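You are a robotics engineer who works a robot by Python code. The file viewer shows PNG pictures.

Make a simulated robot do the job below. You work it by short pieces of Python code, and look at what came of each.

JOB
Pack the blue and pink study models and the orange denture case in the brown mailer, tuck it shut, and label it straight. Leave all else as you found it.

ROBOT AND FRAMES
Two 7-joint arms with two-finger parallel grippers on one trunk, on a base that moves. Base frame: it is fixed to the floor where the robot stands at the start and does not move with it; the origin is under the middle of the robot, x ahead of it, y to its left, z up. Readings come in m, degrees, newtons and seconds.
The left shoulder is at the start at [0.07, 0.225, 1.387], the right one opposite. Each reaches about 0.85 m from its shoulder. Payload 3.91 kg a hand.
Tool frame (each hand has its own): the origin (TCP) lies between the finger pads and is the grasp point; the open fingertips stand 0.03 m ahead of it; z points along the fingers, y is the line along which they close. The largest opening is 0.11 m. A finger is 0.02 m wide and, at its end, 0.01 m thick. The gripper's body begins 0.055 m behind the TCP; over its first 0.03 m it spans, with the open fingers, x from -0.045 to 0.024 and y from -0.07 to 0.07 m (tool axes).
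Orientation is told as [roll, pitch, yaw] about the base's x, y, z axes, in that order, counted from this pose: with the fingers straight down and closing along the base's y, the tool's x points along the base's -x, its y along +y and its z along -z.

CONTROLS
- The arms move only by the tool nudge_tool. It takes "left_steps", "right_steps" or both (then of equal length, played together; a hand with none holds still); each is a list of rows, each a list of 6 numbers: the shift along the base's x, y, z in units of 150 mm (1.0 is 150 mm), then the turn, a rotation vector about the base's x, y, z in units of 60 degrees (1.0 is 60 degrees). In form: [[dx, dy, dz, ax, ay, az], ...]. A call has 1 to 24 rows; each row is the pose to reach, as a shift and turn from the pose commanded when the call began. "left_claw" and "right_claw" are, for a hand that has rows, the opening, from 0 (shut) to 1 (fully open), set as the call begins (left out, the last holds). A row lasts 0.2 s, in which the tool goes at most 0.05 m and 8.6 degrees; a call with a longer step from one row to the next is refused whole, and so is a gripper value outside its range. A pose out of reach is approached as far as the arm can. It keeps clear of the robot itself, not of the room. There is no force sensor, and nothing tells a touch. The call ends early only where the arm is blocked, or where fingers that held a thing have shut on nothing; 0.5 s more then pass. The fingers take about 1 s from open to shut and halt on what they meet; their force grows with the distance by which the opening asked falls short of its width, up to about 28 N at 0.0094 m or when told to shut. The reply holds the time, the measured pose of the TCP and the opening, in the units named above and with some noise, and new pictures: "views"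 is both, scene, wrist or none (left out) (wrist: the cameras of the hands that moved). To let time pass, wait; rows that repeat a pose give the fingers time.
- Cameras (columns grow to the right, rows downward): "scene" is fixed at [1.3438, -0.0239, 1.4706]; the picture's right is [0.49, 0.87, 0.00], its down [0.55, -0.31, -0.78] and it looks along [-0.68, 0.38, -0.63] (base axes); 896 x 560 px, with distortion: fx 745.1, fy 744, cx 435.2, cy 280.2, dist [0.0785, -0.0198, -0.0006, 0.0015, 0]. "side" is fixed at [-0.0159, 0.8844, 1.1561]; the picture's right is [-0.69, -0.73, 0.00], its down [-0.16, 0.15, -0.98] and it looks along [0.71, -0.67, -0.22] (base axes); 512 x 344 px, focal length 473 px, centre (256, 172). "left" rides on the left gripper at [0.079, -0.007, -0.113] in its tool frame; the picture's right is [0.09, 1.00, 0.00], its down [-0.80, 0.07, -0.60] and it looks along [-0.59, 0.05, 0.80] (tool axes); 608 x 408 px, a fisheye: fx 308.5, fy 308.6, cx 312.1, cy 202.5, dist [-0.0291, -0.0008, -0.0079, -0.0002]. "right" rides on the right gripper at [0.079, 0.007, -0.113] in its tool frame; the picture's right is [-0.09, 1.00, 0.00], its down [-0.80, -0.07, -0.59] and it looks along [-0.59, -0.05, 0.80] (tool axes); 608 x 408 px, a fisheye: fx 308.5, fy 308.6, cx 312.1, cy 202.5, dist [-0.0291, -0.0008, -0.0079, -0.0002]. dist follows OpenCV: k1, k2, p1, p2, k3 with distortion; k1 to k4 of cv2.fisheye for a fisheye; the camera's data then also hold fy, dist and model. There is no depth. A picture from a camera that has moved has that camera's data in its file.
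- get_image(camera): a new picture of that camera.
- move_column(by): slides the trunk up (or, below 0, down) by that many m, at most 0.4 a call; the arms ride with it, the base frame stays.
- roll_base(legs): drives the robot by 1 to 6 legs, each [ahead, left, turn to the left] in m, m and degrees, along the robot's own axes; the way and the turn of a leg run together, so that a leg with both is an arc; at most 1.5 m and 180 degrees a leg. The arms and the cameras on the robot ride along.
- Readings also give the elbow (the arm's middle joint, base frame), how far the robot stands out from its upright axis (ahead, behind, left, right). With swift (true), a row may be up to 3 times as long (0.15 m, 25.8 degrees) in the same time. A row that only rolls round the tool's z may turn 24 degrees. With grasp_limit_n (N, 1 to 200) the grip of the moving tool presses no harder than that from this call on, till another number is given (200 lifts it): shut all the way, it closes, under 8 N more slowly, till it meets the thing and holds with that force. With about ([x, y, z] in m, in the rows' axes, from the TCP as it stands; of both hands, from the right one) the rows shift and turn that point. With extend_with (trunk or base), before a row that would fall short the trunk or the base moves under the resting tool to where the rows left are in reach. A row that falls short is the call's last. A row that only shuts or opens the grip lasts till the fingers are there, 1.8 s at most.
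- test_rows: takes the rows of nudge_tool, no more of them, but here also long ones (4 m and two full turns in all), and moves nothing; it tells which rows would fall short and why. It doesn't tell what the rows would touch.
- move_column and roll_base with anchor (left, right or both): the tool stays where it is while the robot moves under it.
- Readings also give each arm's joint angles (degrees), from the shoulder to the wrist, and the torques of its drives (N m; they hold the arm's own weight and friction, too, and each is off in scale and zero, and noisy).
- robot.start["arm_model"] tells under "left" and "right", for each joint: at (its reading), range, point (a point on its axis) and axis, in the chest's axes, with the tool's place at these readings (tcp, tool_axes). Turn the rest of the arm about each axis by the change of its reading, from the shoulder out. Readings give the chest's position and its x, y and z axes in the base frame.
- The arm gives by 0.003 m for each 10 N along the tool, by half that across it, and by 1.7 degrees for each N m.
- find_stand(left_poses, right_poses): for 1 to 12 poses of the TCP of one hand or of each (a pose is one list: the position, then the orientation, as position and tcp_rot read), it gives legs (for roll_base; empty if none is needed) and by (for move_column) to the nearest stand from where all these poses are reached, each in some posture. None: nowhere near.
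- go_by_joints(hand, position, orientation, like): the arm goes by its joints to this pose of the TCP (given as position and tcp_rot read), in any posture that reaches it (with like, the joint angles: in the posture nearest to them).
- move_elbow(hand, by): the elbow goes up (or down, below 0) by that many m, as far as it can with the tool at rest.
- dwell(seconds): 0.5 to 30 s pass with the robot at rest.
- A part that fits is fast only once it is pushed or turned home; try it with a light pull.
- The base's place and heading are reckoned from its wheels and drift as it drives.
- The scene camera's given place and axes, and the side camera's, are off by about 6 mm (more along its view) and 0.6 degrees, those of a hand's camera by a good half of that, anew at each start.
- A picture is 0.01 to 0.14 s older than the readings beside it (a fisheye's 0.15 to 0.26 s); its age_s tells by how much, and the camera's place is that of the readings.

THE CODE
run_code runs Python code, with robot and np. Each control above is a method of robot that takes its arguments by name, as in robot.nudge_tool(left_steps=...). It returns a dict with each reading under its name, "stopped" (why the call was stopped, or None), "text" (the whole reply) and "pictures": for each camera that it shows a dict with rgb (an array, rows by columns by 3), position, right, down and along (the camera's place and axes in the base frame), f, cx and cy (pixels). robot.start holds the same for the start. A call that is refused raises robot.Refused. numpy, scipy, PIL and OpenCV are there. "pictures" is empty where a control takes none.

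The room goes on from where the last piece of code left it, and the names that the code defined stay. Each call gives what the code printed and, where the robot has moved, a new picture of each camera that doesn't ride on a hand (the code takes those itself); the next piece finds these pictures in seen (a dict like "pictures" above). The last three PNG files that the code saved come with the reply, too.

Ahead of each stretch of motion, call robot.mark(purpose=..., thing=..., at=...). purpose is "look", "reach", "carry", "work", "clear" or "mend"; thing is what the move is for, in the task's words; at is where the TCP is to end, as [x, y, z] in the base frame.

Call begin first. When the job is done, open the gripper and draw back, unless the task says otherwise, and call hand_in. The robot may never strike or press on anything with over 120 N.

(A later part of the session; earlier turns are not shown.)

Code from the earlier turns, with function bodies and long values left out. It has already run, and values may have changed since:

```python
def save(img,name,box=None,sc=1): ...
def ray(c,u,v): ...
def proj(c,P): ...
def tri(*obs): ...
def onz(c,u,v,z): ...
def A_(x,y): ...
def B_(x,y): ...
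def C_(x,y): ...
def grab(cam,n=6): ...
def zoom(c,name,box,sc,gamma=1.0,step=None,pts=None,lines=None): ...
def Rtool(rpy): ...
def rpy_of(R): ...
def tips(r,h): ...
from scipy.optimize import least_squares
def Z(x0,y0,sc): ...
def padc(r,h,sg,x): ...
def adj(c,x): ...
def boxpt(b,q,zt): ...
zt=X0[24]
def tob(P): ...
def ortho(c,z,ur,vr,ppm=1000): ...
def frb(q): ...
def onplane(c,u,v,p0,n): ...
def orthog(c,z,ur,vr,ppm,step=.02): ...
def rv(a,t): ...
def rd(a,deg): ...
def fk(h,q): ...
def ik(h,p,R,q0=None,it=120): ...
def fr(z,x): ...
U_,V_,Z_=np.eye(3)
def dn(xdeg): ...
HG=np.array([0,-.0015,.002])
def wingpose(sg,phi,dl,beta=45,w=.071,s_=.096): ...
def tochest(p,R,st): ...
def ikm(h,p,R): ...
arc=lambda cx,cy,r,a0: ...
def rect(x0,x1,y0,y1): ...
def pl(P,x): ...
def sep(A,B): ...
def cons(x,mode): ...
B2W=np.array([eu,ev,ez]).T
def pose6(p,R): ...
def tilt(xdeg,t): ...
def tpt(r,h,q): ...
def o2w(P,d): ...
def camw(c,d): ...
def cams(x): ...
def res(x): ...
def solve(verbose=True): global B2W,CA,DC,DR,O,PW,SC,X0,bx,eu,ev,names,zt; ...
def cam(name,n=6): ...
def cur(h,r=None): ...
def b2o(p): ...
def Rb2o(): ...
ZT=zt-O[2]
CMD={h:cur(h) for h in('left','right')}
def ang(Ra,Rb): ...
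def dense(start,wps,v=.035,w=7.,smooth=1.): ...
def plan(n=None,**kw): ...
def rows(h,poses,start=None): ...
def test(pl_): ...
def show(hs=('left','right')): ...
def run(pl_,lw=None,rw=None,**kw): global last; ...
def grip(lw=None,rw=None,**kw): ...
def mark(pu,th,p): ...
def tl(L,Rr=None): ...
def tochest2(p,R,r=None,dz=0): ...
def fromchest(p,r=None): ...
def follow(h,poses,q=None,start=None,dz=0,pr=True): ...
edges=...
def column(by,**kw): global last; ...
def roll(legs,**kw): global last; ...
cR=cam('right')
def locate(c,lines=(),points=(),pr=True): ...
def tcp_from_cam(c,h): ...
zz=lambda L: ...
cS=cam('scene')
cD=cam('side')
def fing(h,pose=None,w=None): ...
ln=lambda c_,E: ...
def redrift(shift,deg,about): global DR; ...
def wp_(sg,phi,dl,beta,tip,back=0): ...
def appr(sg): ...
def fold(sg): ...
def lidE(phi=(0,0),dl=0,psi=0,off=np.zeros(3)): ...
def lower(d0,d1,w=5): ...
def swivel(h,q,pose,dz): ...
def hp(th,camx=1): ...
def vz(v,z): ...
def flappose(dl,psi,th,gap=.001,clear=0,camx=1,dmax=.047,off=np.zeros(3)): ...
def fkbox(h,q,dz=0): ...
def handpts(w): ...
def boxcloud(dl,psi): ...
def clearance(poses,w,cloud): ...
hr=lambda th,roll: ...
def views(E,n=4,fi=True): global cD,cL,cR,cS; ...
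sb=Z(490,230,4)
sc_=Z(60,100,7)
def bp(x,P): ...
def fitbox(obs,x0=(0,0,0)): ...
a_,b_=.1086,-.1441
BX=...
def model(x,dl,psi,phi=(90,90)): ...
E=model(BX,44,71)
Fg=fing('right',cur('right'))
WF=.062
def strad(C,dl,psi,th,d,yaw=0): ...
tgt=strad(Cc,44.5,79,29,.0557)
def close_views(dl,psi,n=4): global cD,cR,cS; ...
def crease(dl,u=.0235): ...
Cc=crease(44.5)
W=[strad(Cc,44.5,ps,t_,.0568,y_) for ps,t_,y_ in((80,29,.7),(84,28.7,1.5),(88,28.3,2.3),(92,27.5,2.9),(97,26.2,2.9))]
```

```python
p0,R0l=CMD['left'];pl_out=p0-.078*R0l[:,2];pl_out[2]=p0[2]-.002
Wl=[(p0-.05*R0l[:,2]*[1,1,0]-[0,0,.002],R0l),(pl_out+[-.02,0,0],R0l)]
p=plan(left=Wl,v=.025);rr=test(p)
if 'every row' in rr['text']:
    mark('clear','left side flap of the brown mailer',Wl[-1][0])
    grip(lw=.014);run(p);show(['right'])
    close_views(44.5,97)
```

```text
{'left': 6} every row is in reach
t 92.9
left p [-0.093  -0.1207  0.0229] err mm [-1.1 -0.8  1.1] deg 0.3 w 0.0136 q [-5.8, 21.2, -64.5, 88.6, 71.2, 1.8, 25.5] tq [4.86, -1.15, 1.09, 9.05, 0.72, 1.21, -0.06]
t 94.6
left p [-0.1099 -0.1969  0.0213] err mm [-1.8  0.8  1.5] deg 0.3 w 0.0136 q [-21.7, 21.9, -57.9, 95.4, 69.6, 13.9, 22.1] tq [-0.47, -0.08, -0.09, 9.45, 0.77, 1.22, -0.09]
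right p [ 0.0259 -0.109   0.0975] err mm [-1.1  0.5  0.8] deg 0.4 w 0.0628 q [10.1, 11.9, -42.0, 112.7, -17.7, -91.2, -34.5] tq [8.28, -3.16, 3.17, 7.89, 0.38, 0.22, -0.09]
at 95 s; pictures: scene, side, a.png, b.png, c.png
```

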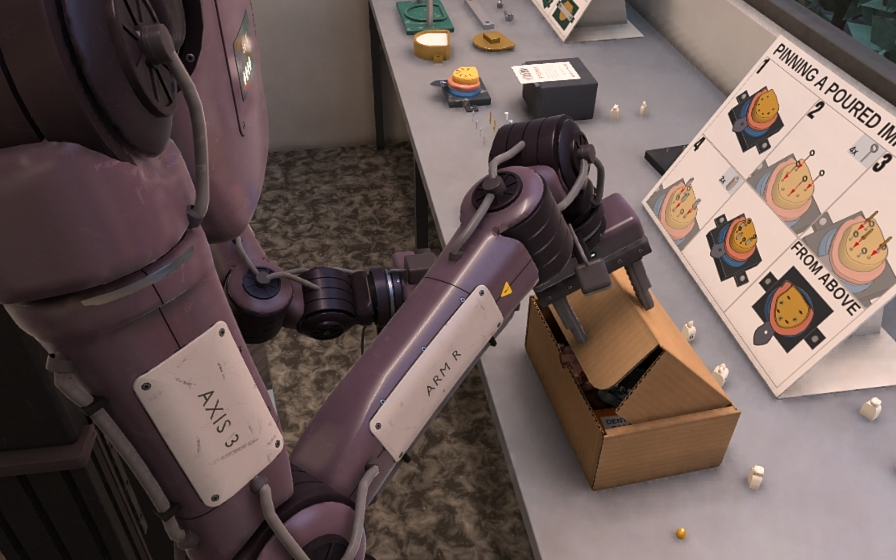

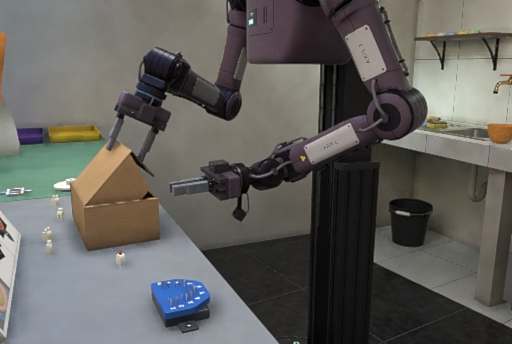

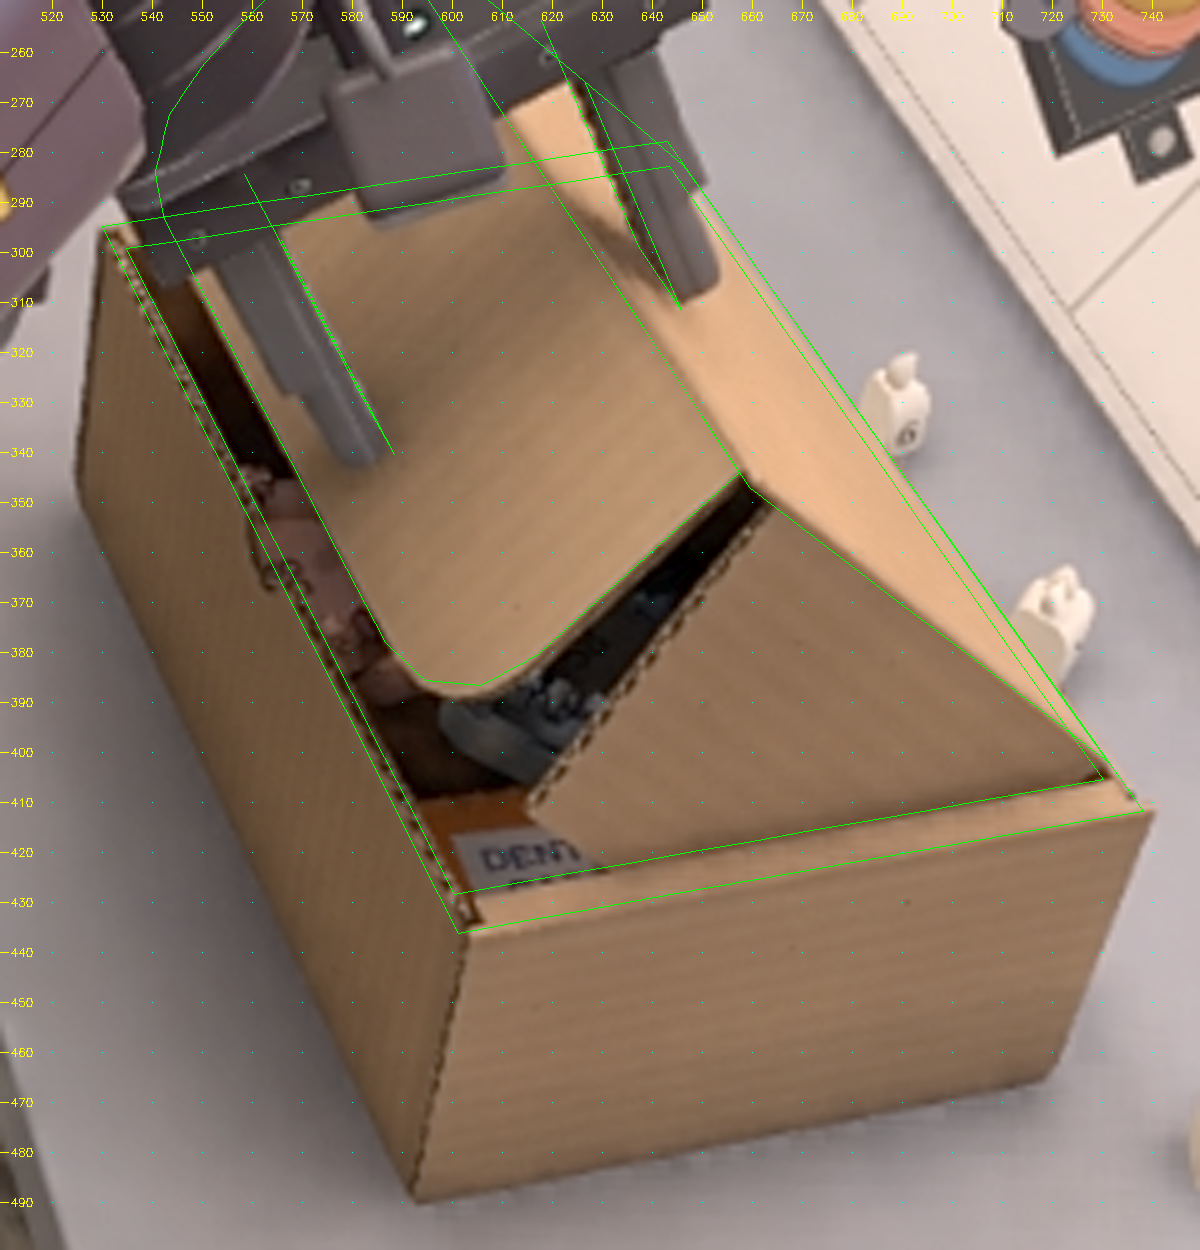

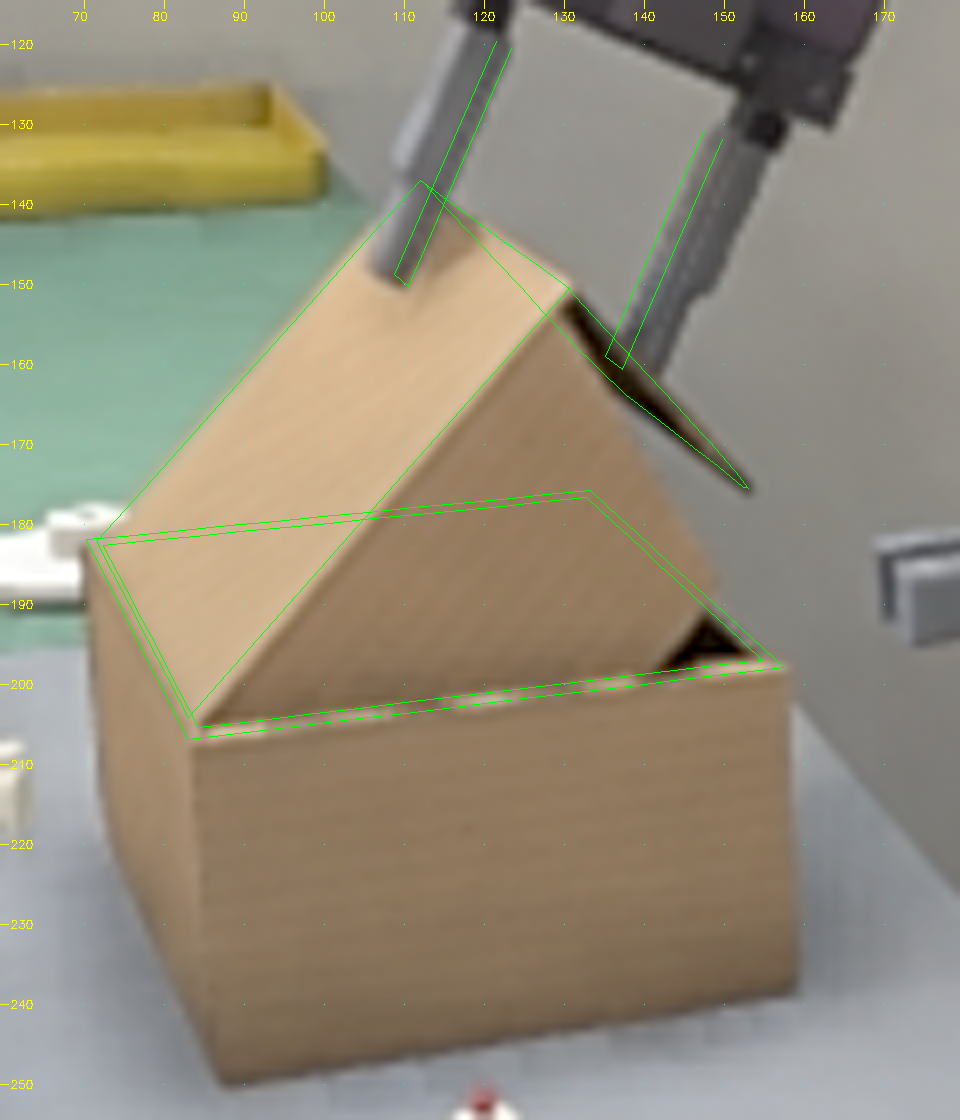

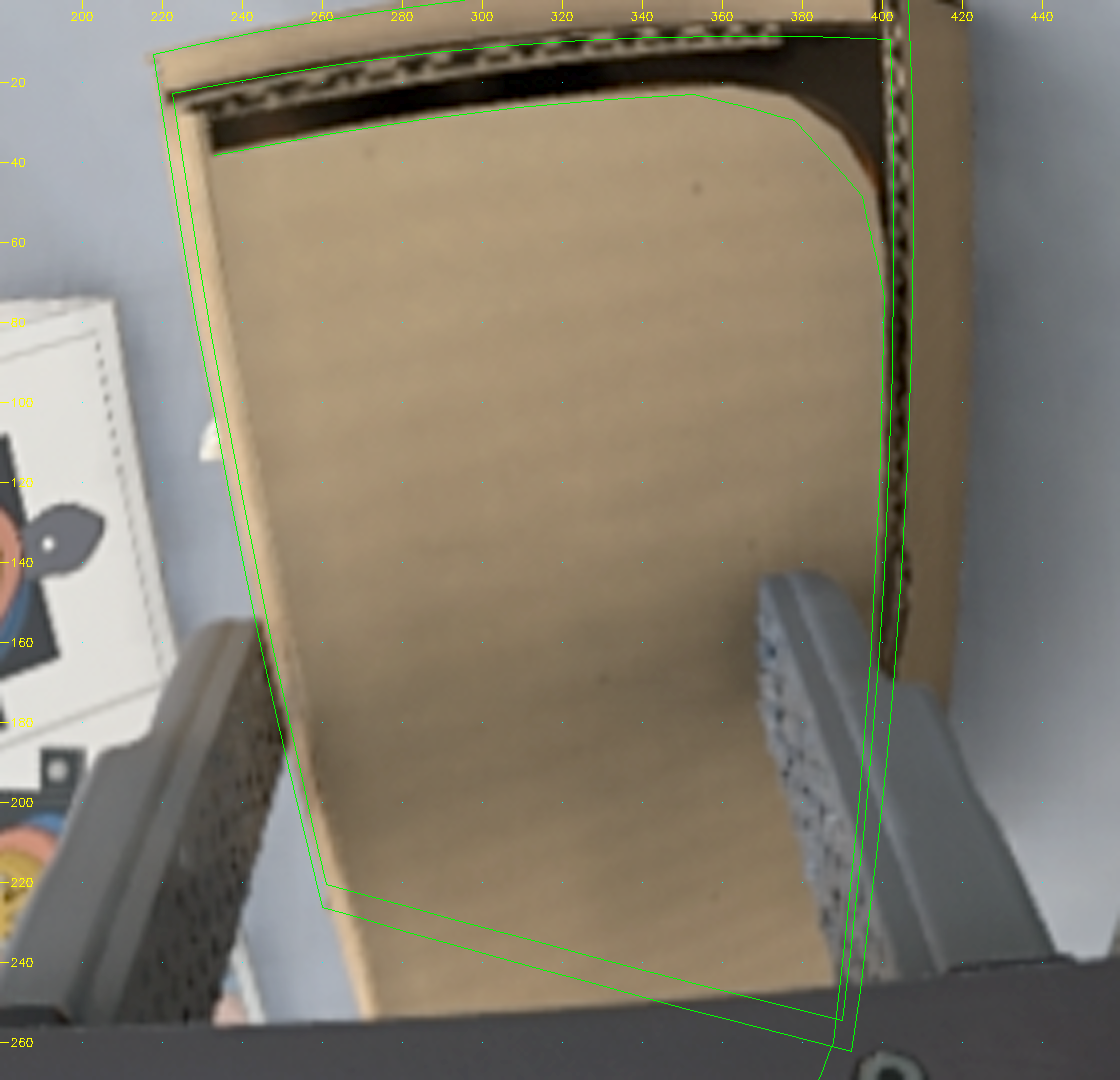

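```python
BX=np.array([-.0022,.0097,3.35])
CMD['right']=(CMD['right'][0]+[-.001,.0003,.0005],CMD['right'][1])
WF=.054
def hold(dl,psi,rel,u=.0235):
    ps=np.radians(psi);d=(WF*np.cos(np.radians(rel))+.0014*np.cos(ps)-.0014)/np.sin(ps)
    return strad(crease(dl,u),dl,psi,dl+rel,d,BX[2])
W=[hold(48,108,-16),hold(52.5,110.5,-12)]
print(CMD['right'][0],[w[0] for w in W])
p=plan(right=W,v=.006,w=3.5,smooth=.4);rr=test(p);test(dict(right=p['right']+[hold(d,110.5,-12) for d in(56,60,64)]))
if 'every row' in rr['text']:
    mark('work','tuck flap of the brown mailer',hold(64,110.5,-12)[0])
    run(p,rw=WF)
    close_views(52.5,110.5)
```

```text
[ 0.026  -0.1091  0.0972] [array([ 0.0282, -0.1077,  0.0859]), array([ 0.0286, -0.1151,  0.0742])]
{'right': 6} every row is in reach
{'right': 9} every row is in reach
t 96.3
right p [ 0.0276 -0.1155  0.0753] err mm [-1.  -0.4  1.1] deg 0.2 w 0.0557 q [34.3, 32.6, -78.5, 115.1, -2.8, -77.8, -11.6] tq [9.63, 0.54, 6.16, 6.28, 0.78, -0.19, -0.09]
at 96 s; pictures: scene, side, a.png, b.png, c.png
```

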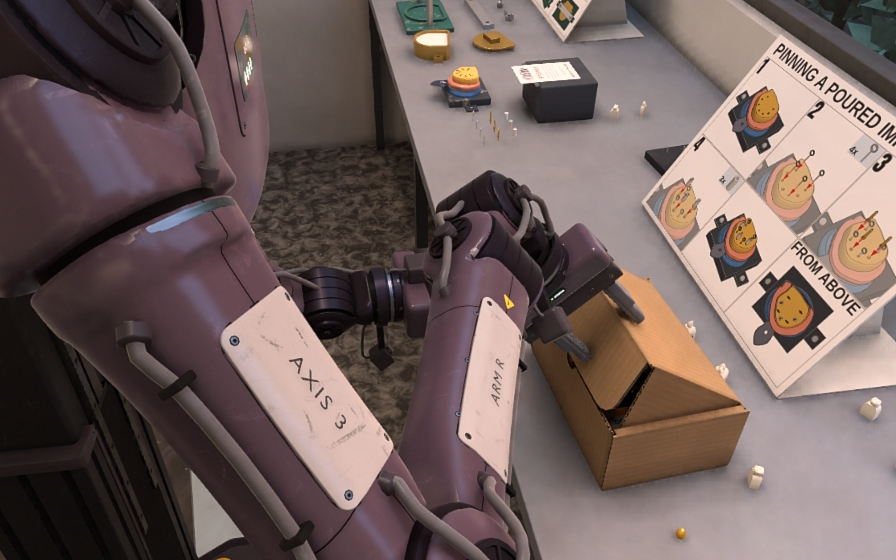

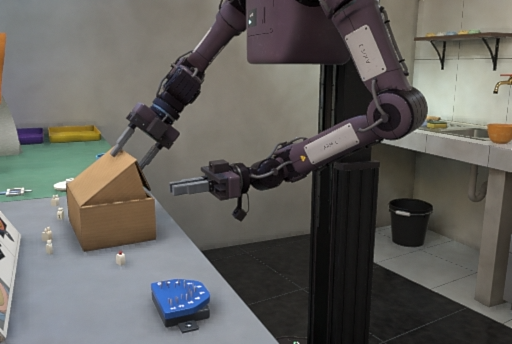

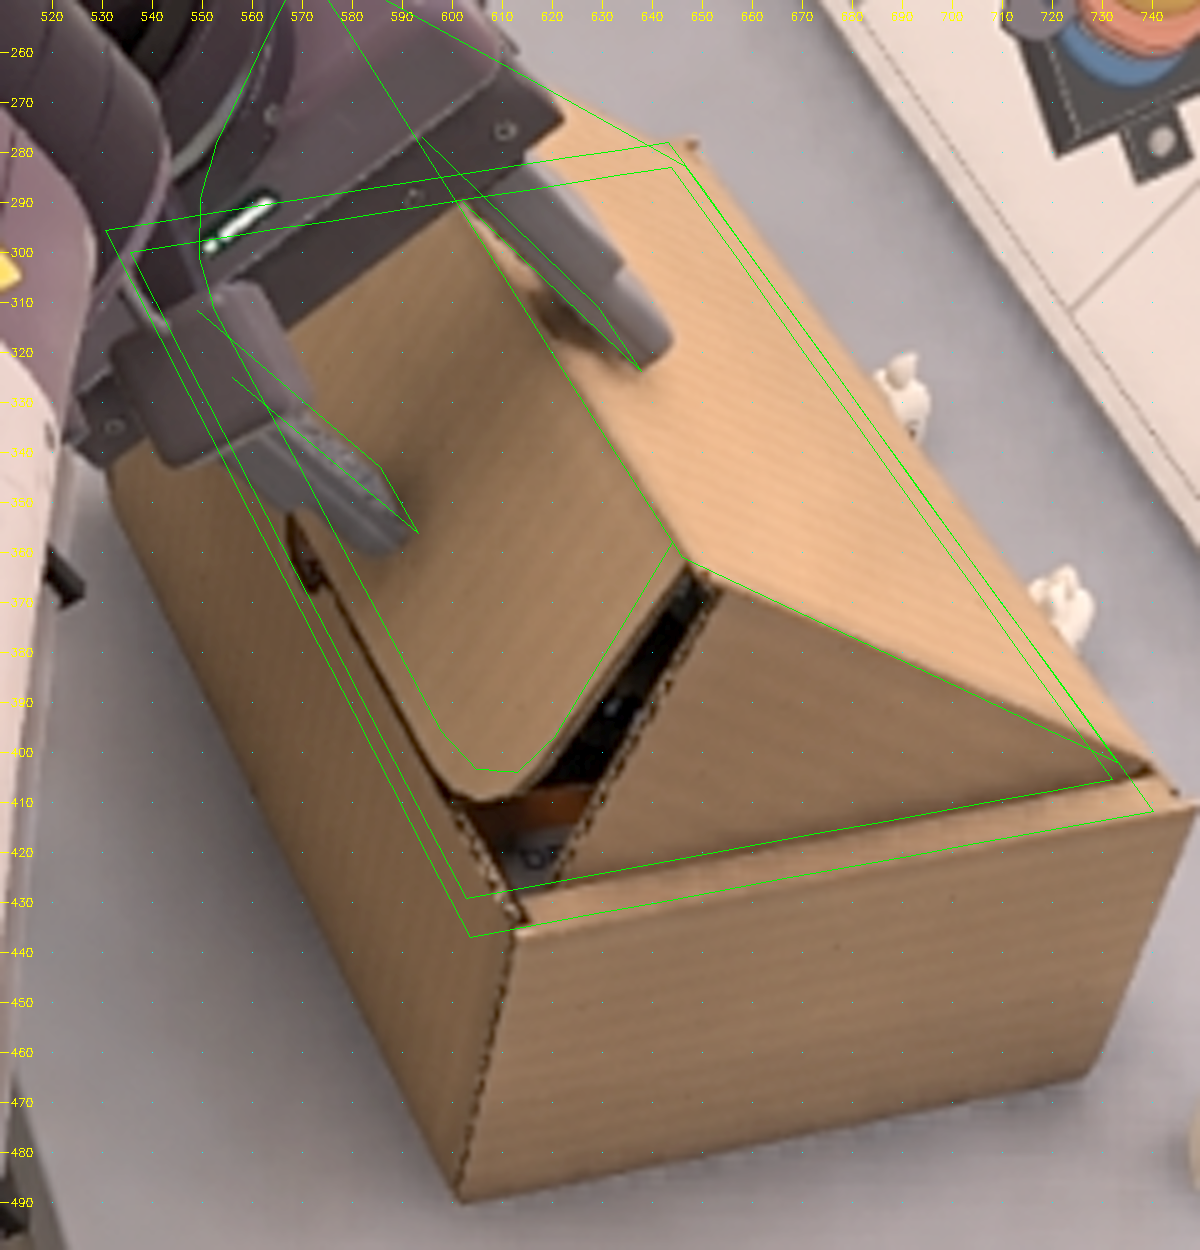

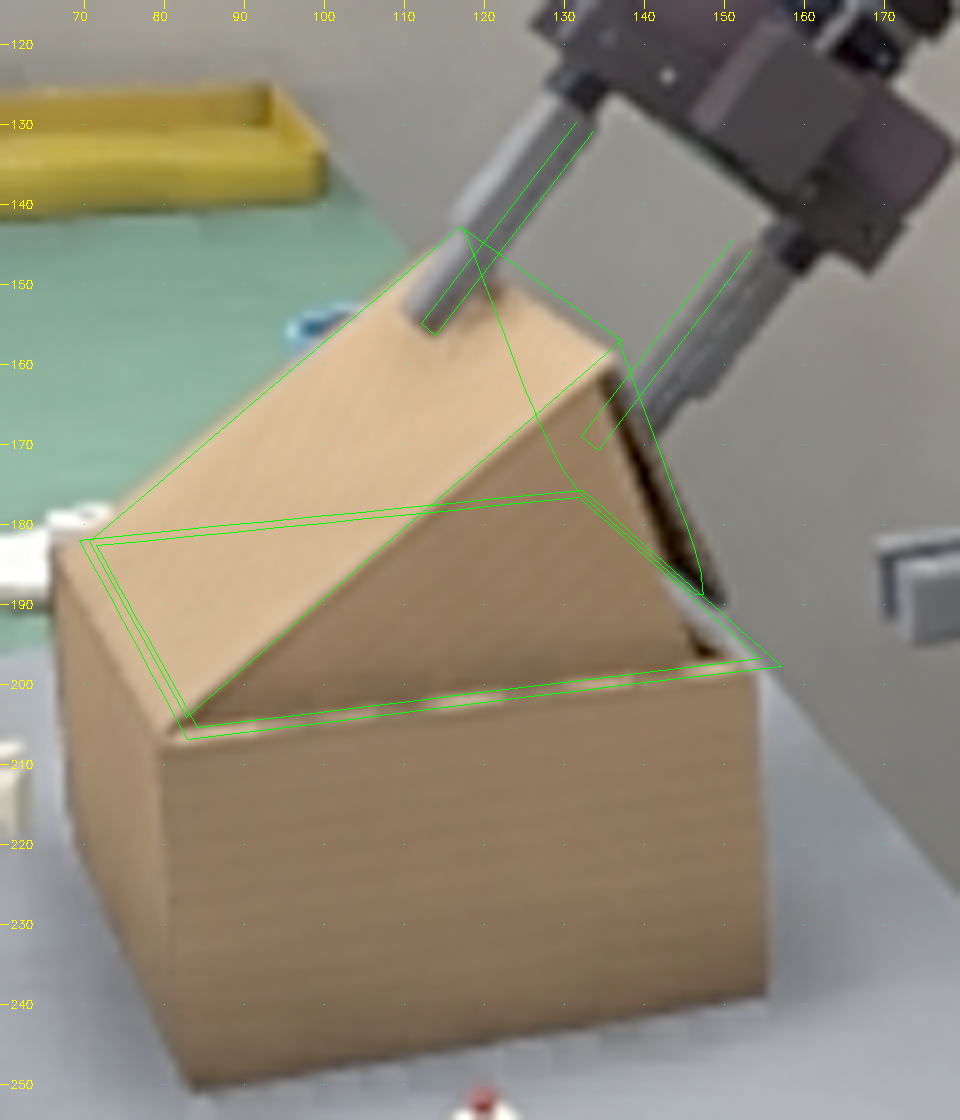

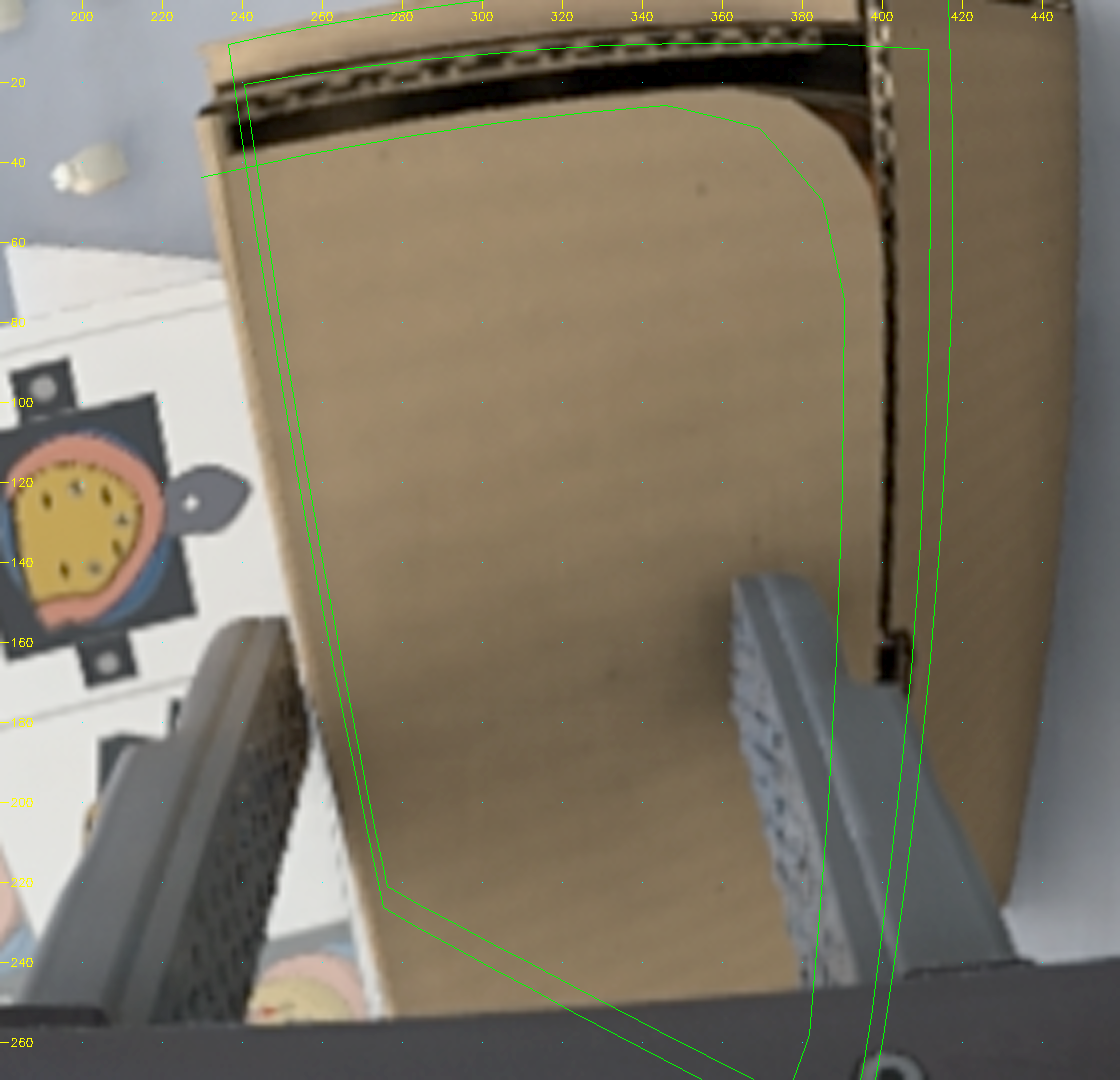

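```python
sa=Z(510,250,5);sd=Z(60,115,8);rc=Z(180,0,4)
BX=fitbox([(cS,(a_,b_,0),sa(517,937)),(cS,(a_,b_,ZT),sa(458,1203)),(cS,(a_,0,ZT),sa(1088,1078)),(cS,(a_,0,0),sa(1200,807)),(cS,(-a_,b_,ZT),sa(103,490)),
(cD,(-a_,0,ZT),sd(190,1092)),(cD,(-a_,b_,ZT),sd(768,996)),(cD,(-a_,b_,0),sd(756,664)),(cD,(a_,0,0),sd(50,543)),(cD,(-a_,0,0),sd(163,745))],BX)
def ib(P): return (np.array(P)-[BX[0],BX[1],0])@rd(Z_,BX[2])
def onu(c_,uv,u): return ib(tob(onplane(c_,*uv,frb(bp(BX,[u,0,0])),B2W@rd(Z_,BX[2])@U_)))
print('crease R',onu(cS,sa(690,562),.093),'crease L',onu(cD,sd(618,360),-.097))
cL=cam('left')
E=model(BX,54.5,103)
zoom(cS,'a.png',(550,330,670,450),9,.7,lines=ln(cS,E[3:]));zoom(cD,'b.png',(120,150,170,210),16,.6,lines=ln(cD,E[3:]));zoom(cL,'c.png',(0,0,400,260),4,.6,lines=ln(cL,E[3:]))
```

```text
box [-0.0023  0.0172  4.0179] [-0.1  0.  -0.2  0.7  0.4 -0.6 -1.  -0.5  0.3  0.4 -0.5 -0.8  0.1 -0.9 -0.2  0.3 -0.4 -0.1 -0.5 -0.4]
crease R [ 0.093  -0.1153  0.0809] crease L [-0.097  -0.1161  0.0801]
at 96 s; pictures: a.png, b.png, c.png
```

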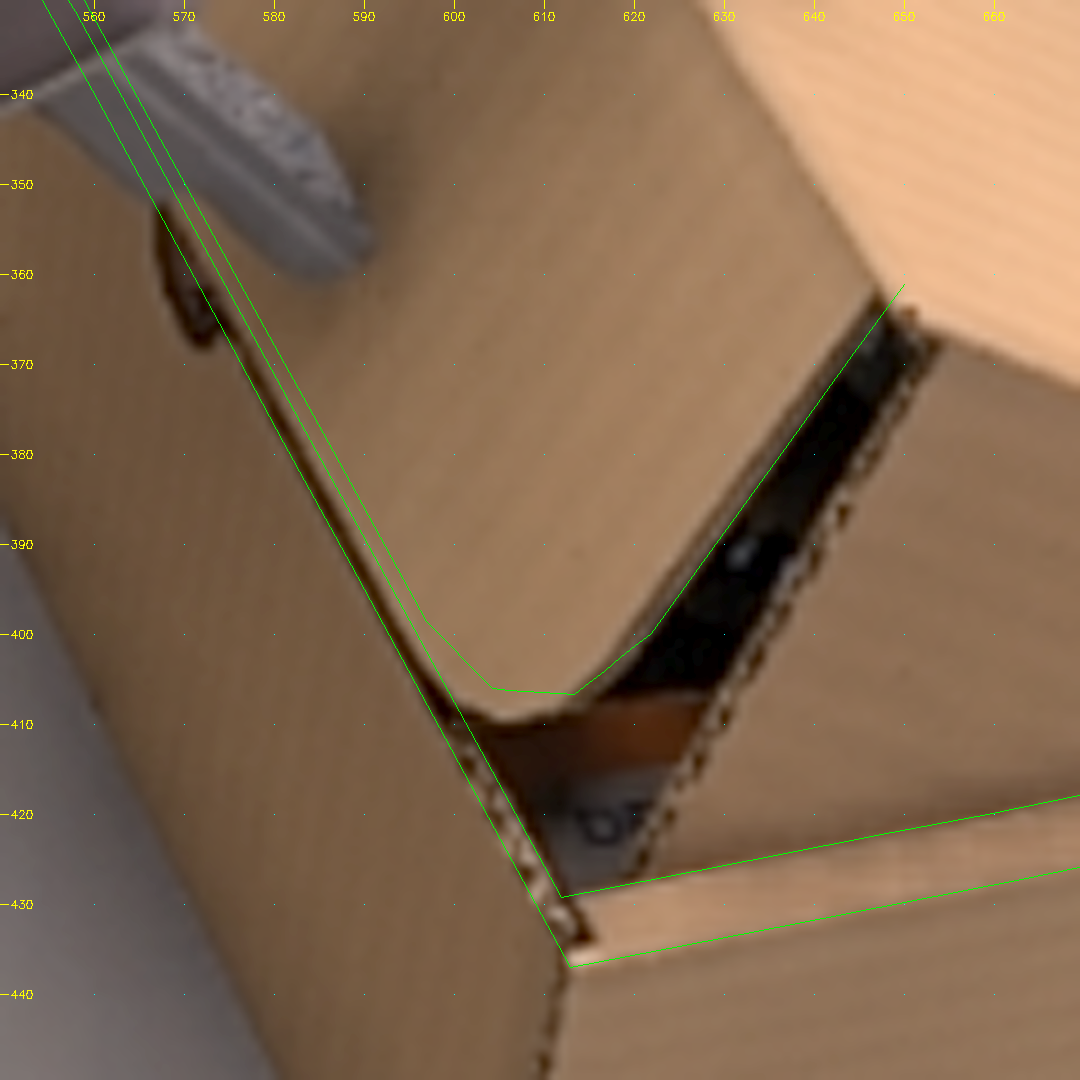

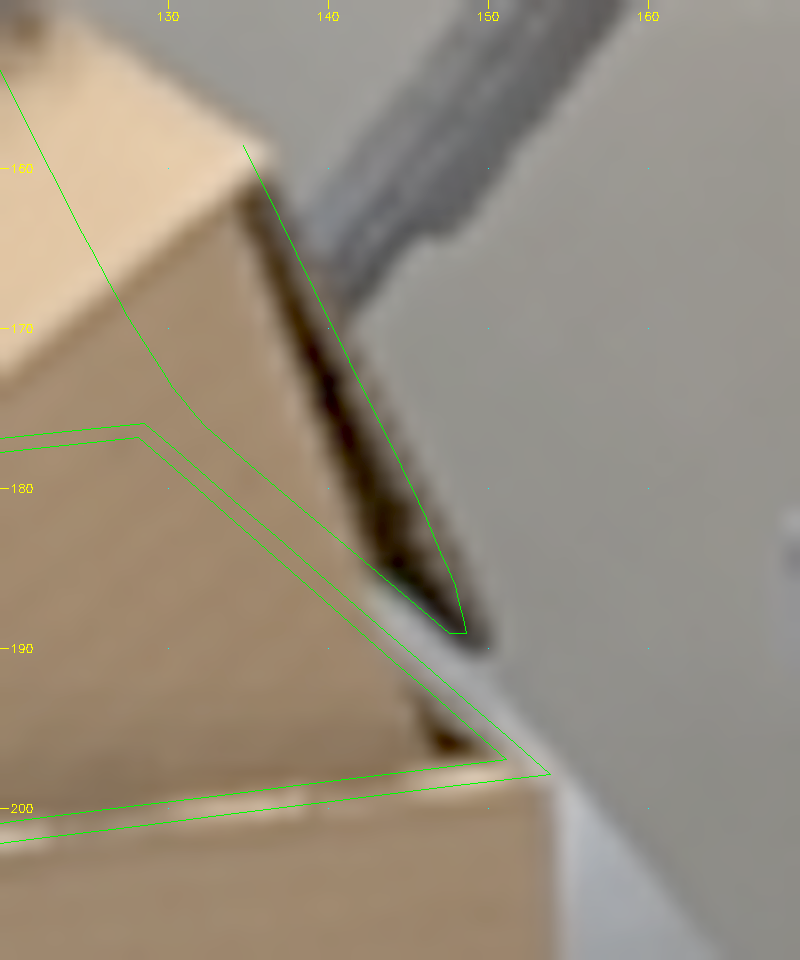

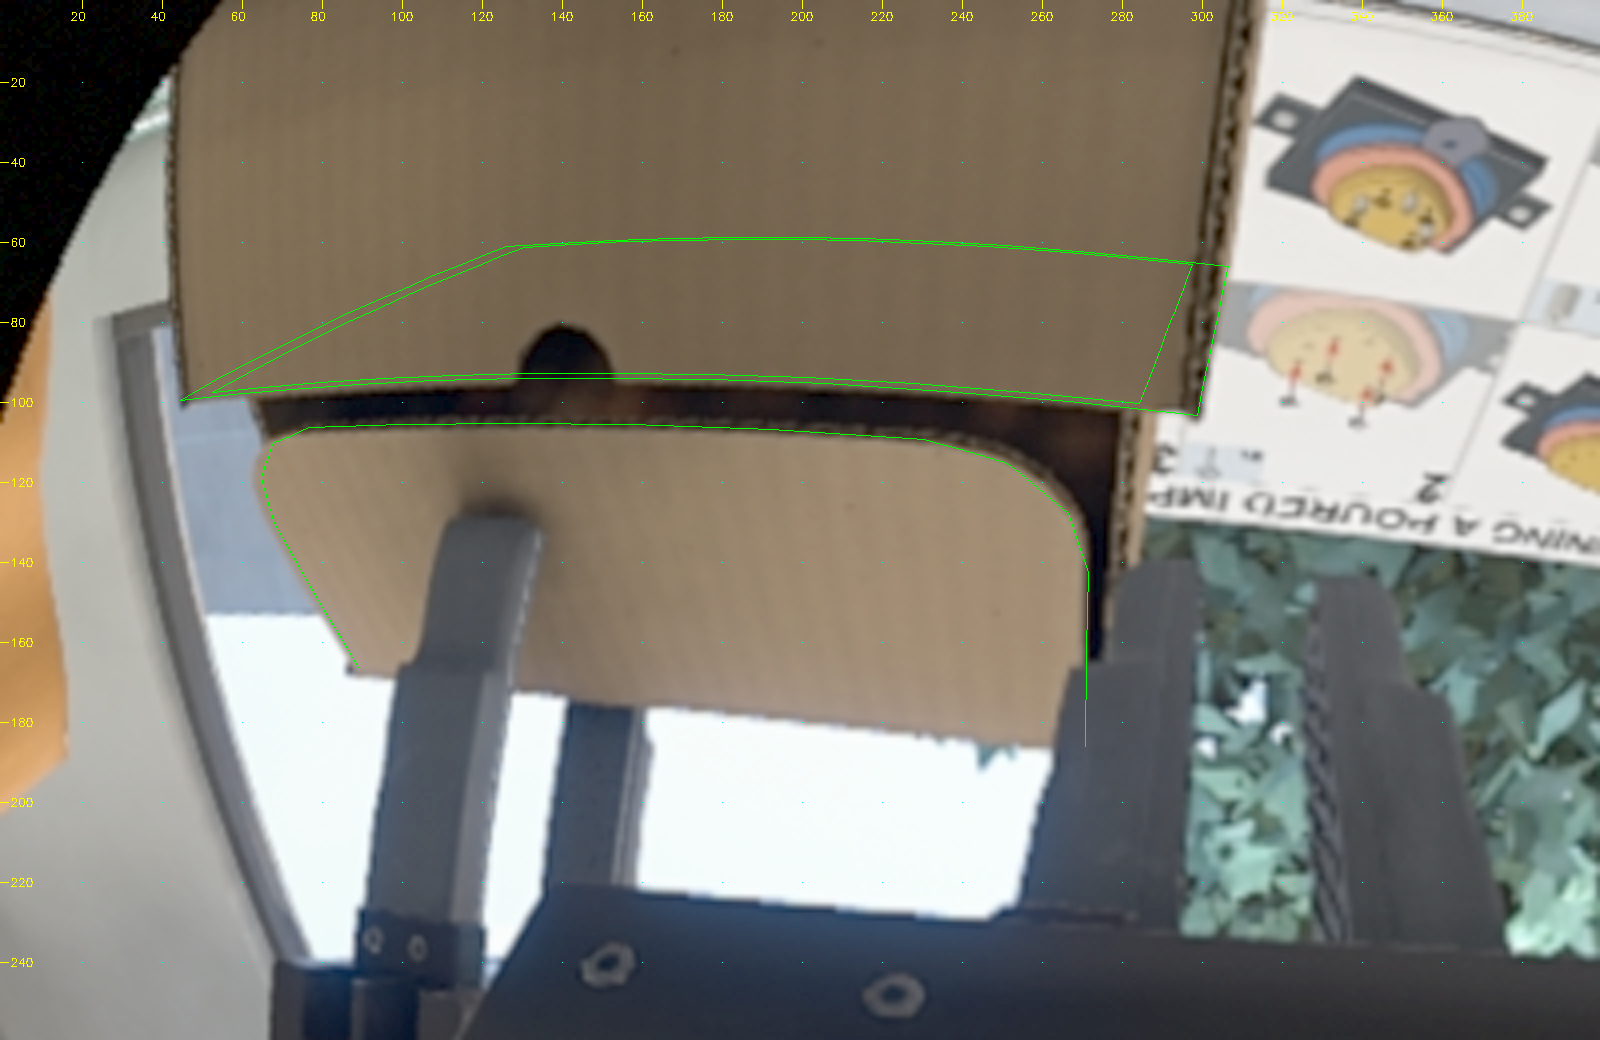

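```python
CMD['right']=(CMD['right'][0]+[-.0005,-.0002,.0005],CMD['right'][1])
def corot(pose,deg):
    Q=rd(rd(Z_,BX[2])@U_,deg);H=bp(BX,HG);return H+Q@(pose[0]-H),Q@pose[1]
p=dict(right=[corot(CMD['right'],-2),corot(CMD['right'],-3.5)]);rr=test(p)
if 'every row' in rr['text']:
    mark('mend','tuck flap of the brown mailer',p['right'][-1][0])
    run(p);grip(rw=.0372,grasp_limit_n=15)
    close_views(55,109);cL=cam('left')
```

```text
{'right': 2} every row is in reach
t 97.2
right p [ 0.0289 -0.1103  0.0803] err mm [ 1.1  0.3 -2.3] deg 0.5 w 0.0537 q [24.8, 28.9, -65.1, 114.8, -9.4, -79.8, -17.6] tq [9.38, 0.43, 5.49, 6.69, 0.83, -0.14, 0.01]
t 98.4
right p [ 0.0296 -0.1096  0.0807] err mm [ 1.8  1.  -1.9] deg 0.4 w 0.0386 q [24.5, 28.7, -64.6, 114.8, -9.6, -80.0, -17.8] tq [8.83, -0.93, 4.36, 7.33, 0.55, 0.29, -0.05]
at 98 s; pictures: scene, side, a.png, b.png, c.png
```

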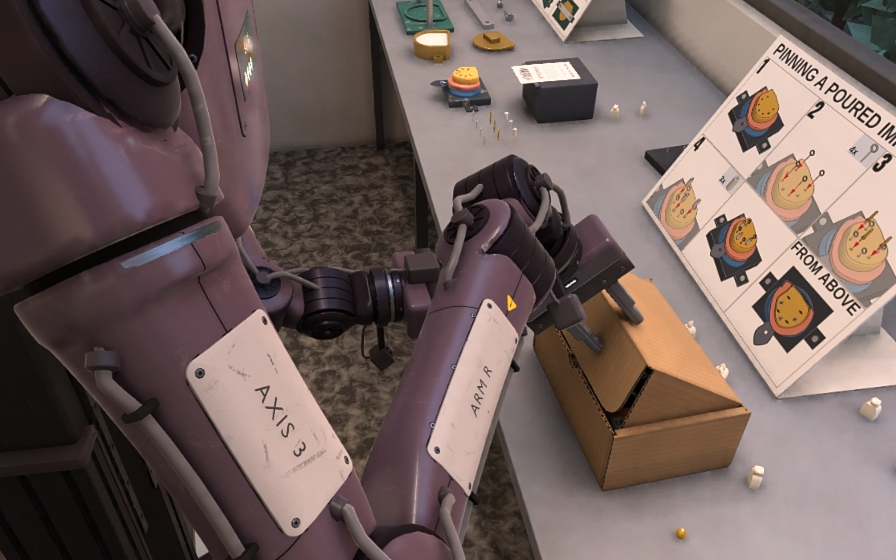

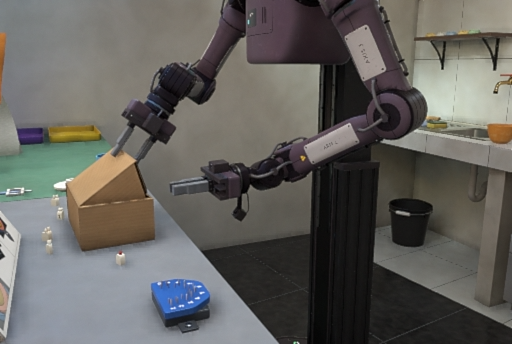

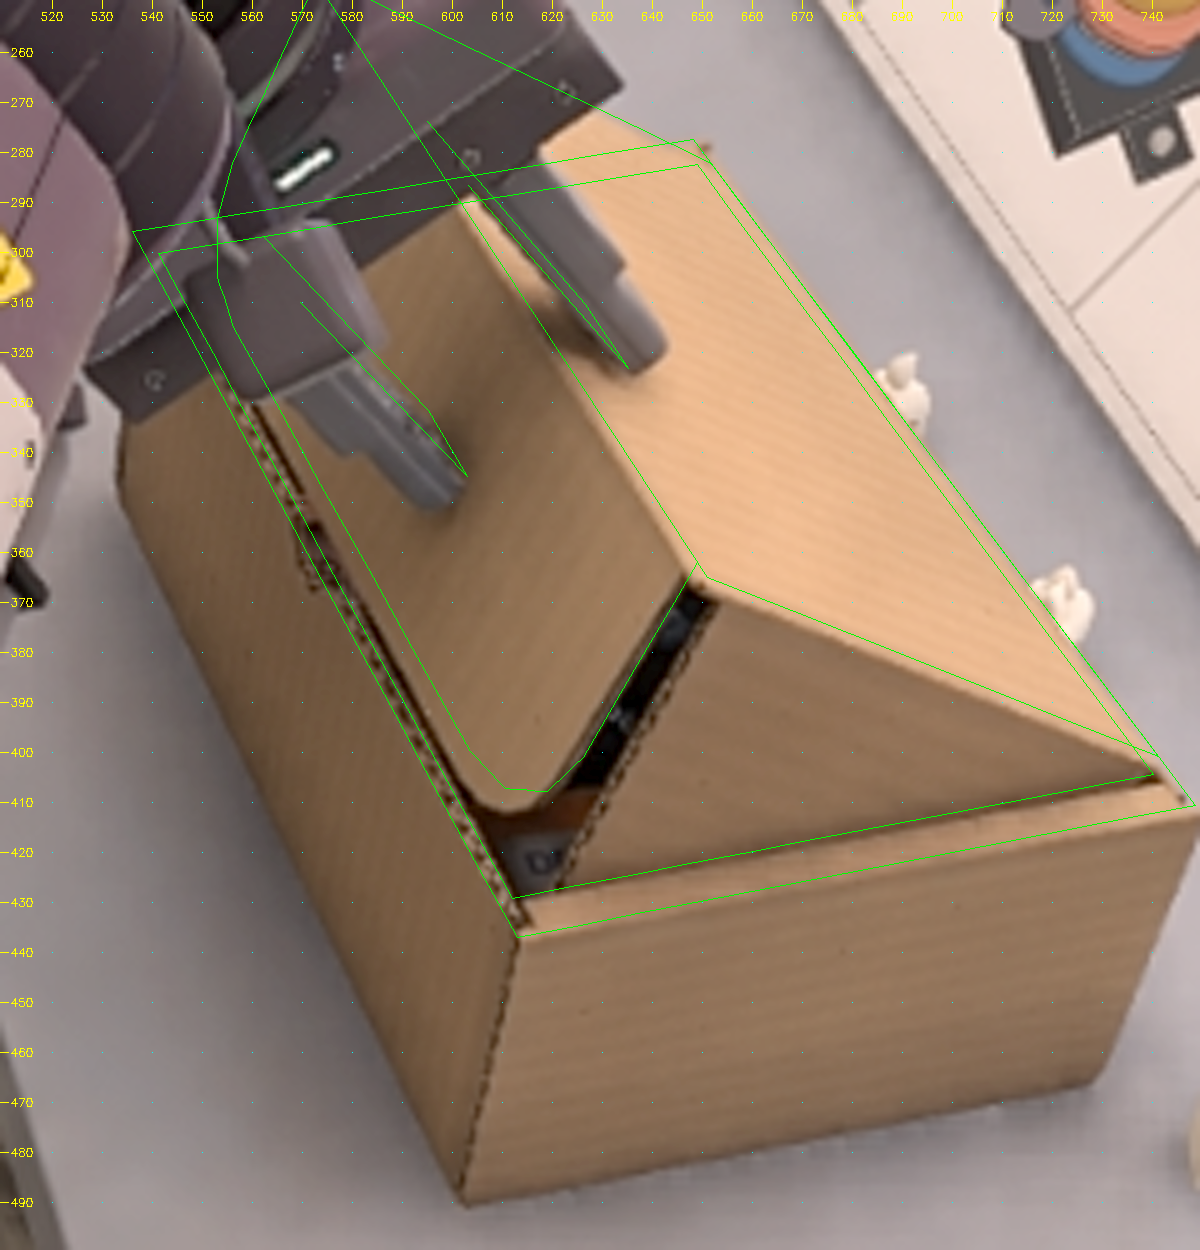

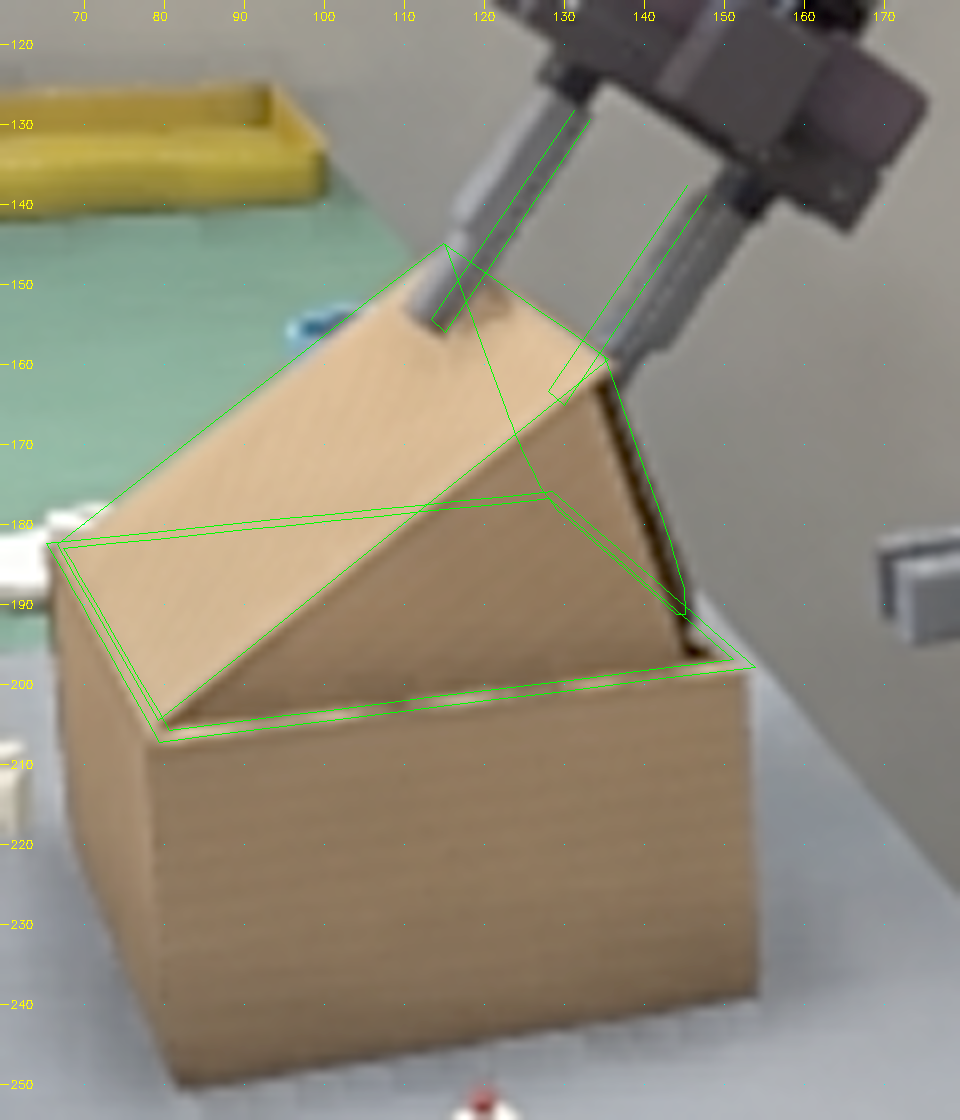

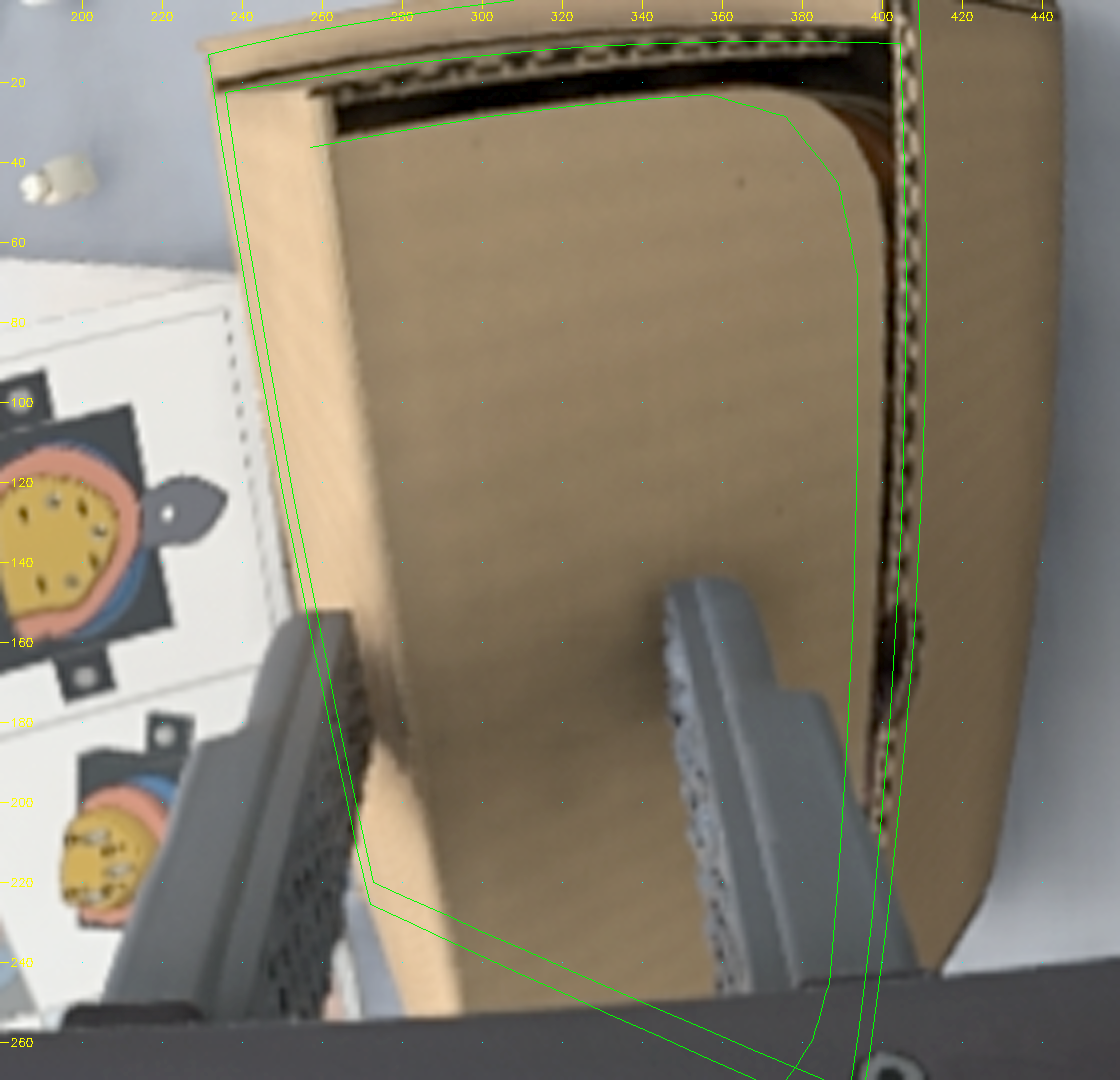

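```python
print(BX,CMD)
close_views(55.5,106.5)
```

```text
[-0.0023  0.0172  4.0179] {'left': (array([-0.108 , -0.1977,  0.0198]), array([[ 0.0493, -0.9976, -0.0493],
       [-0.0336, -0.051 ,  0.9981],
       [-0.9982, -0.0476, -0.0361]])), 'right': (array([ 0.0278, -0.1106,  0.0826]), array([[ 0.9983,  0.0471, -0.0346],
       [ 0.0585, -0.7972,  0.6008],
       [ 0.0007, -0.6018, -0.7986]]))}
at 98 s; pictures: a.png, b.png, c.png
```

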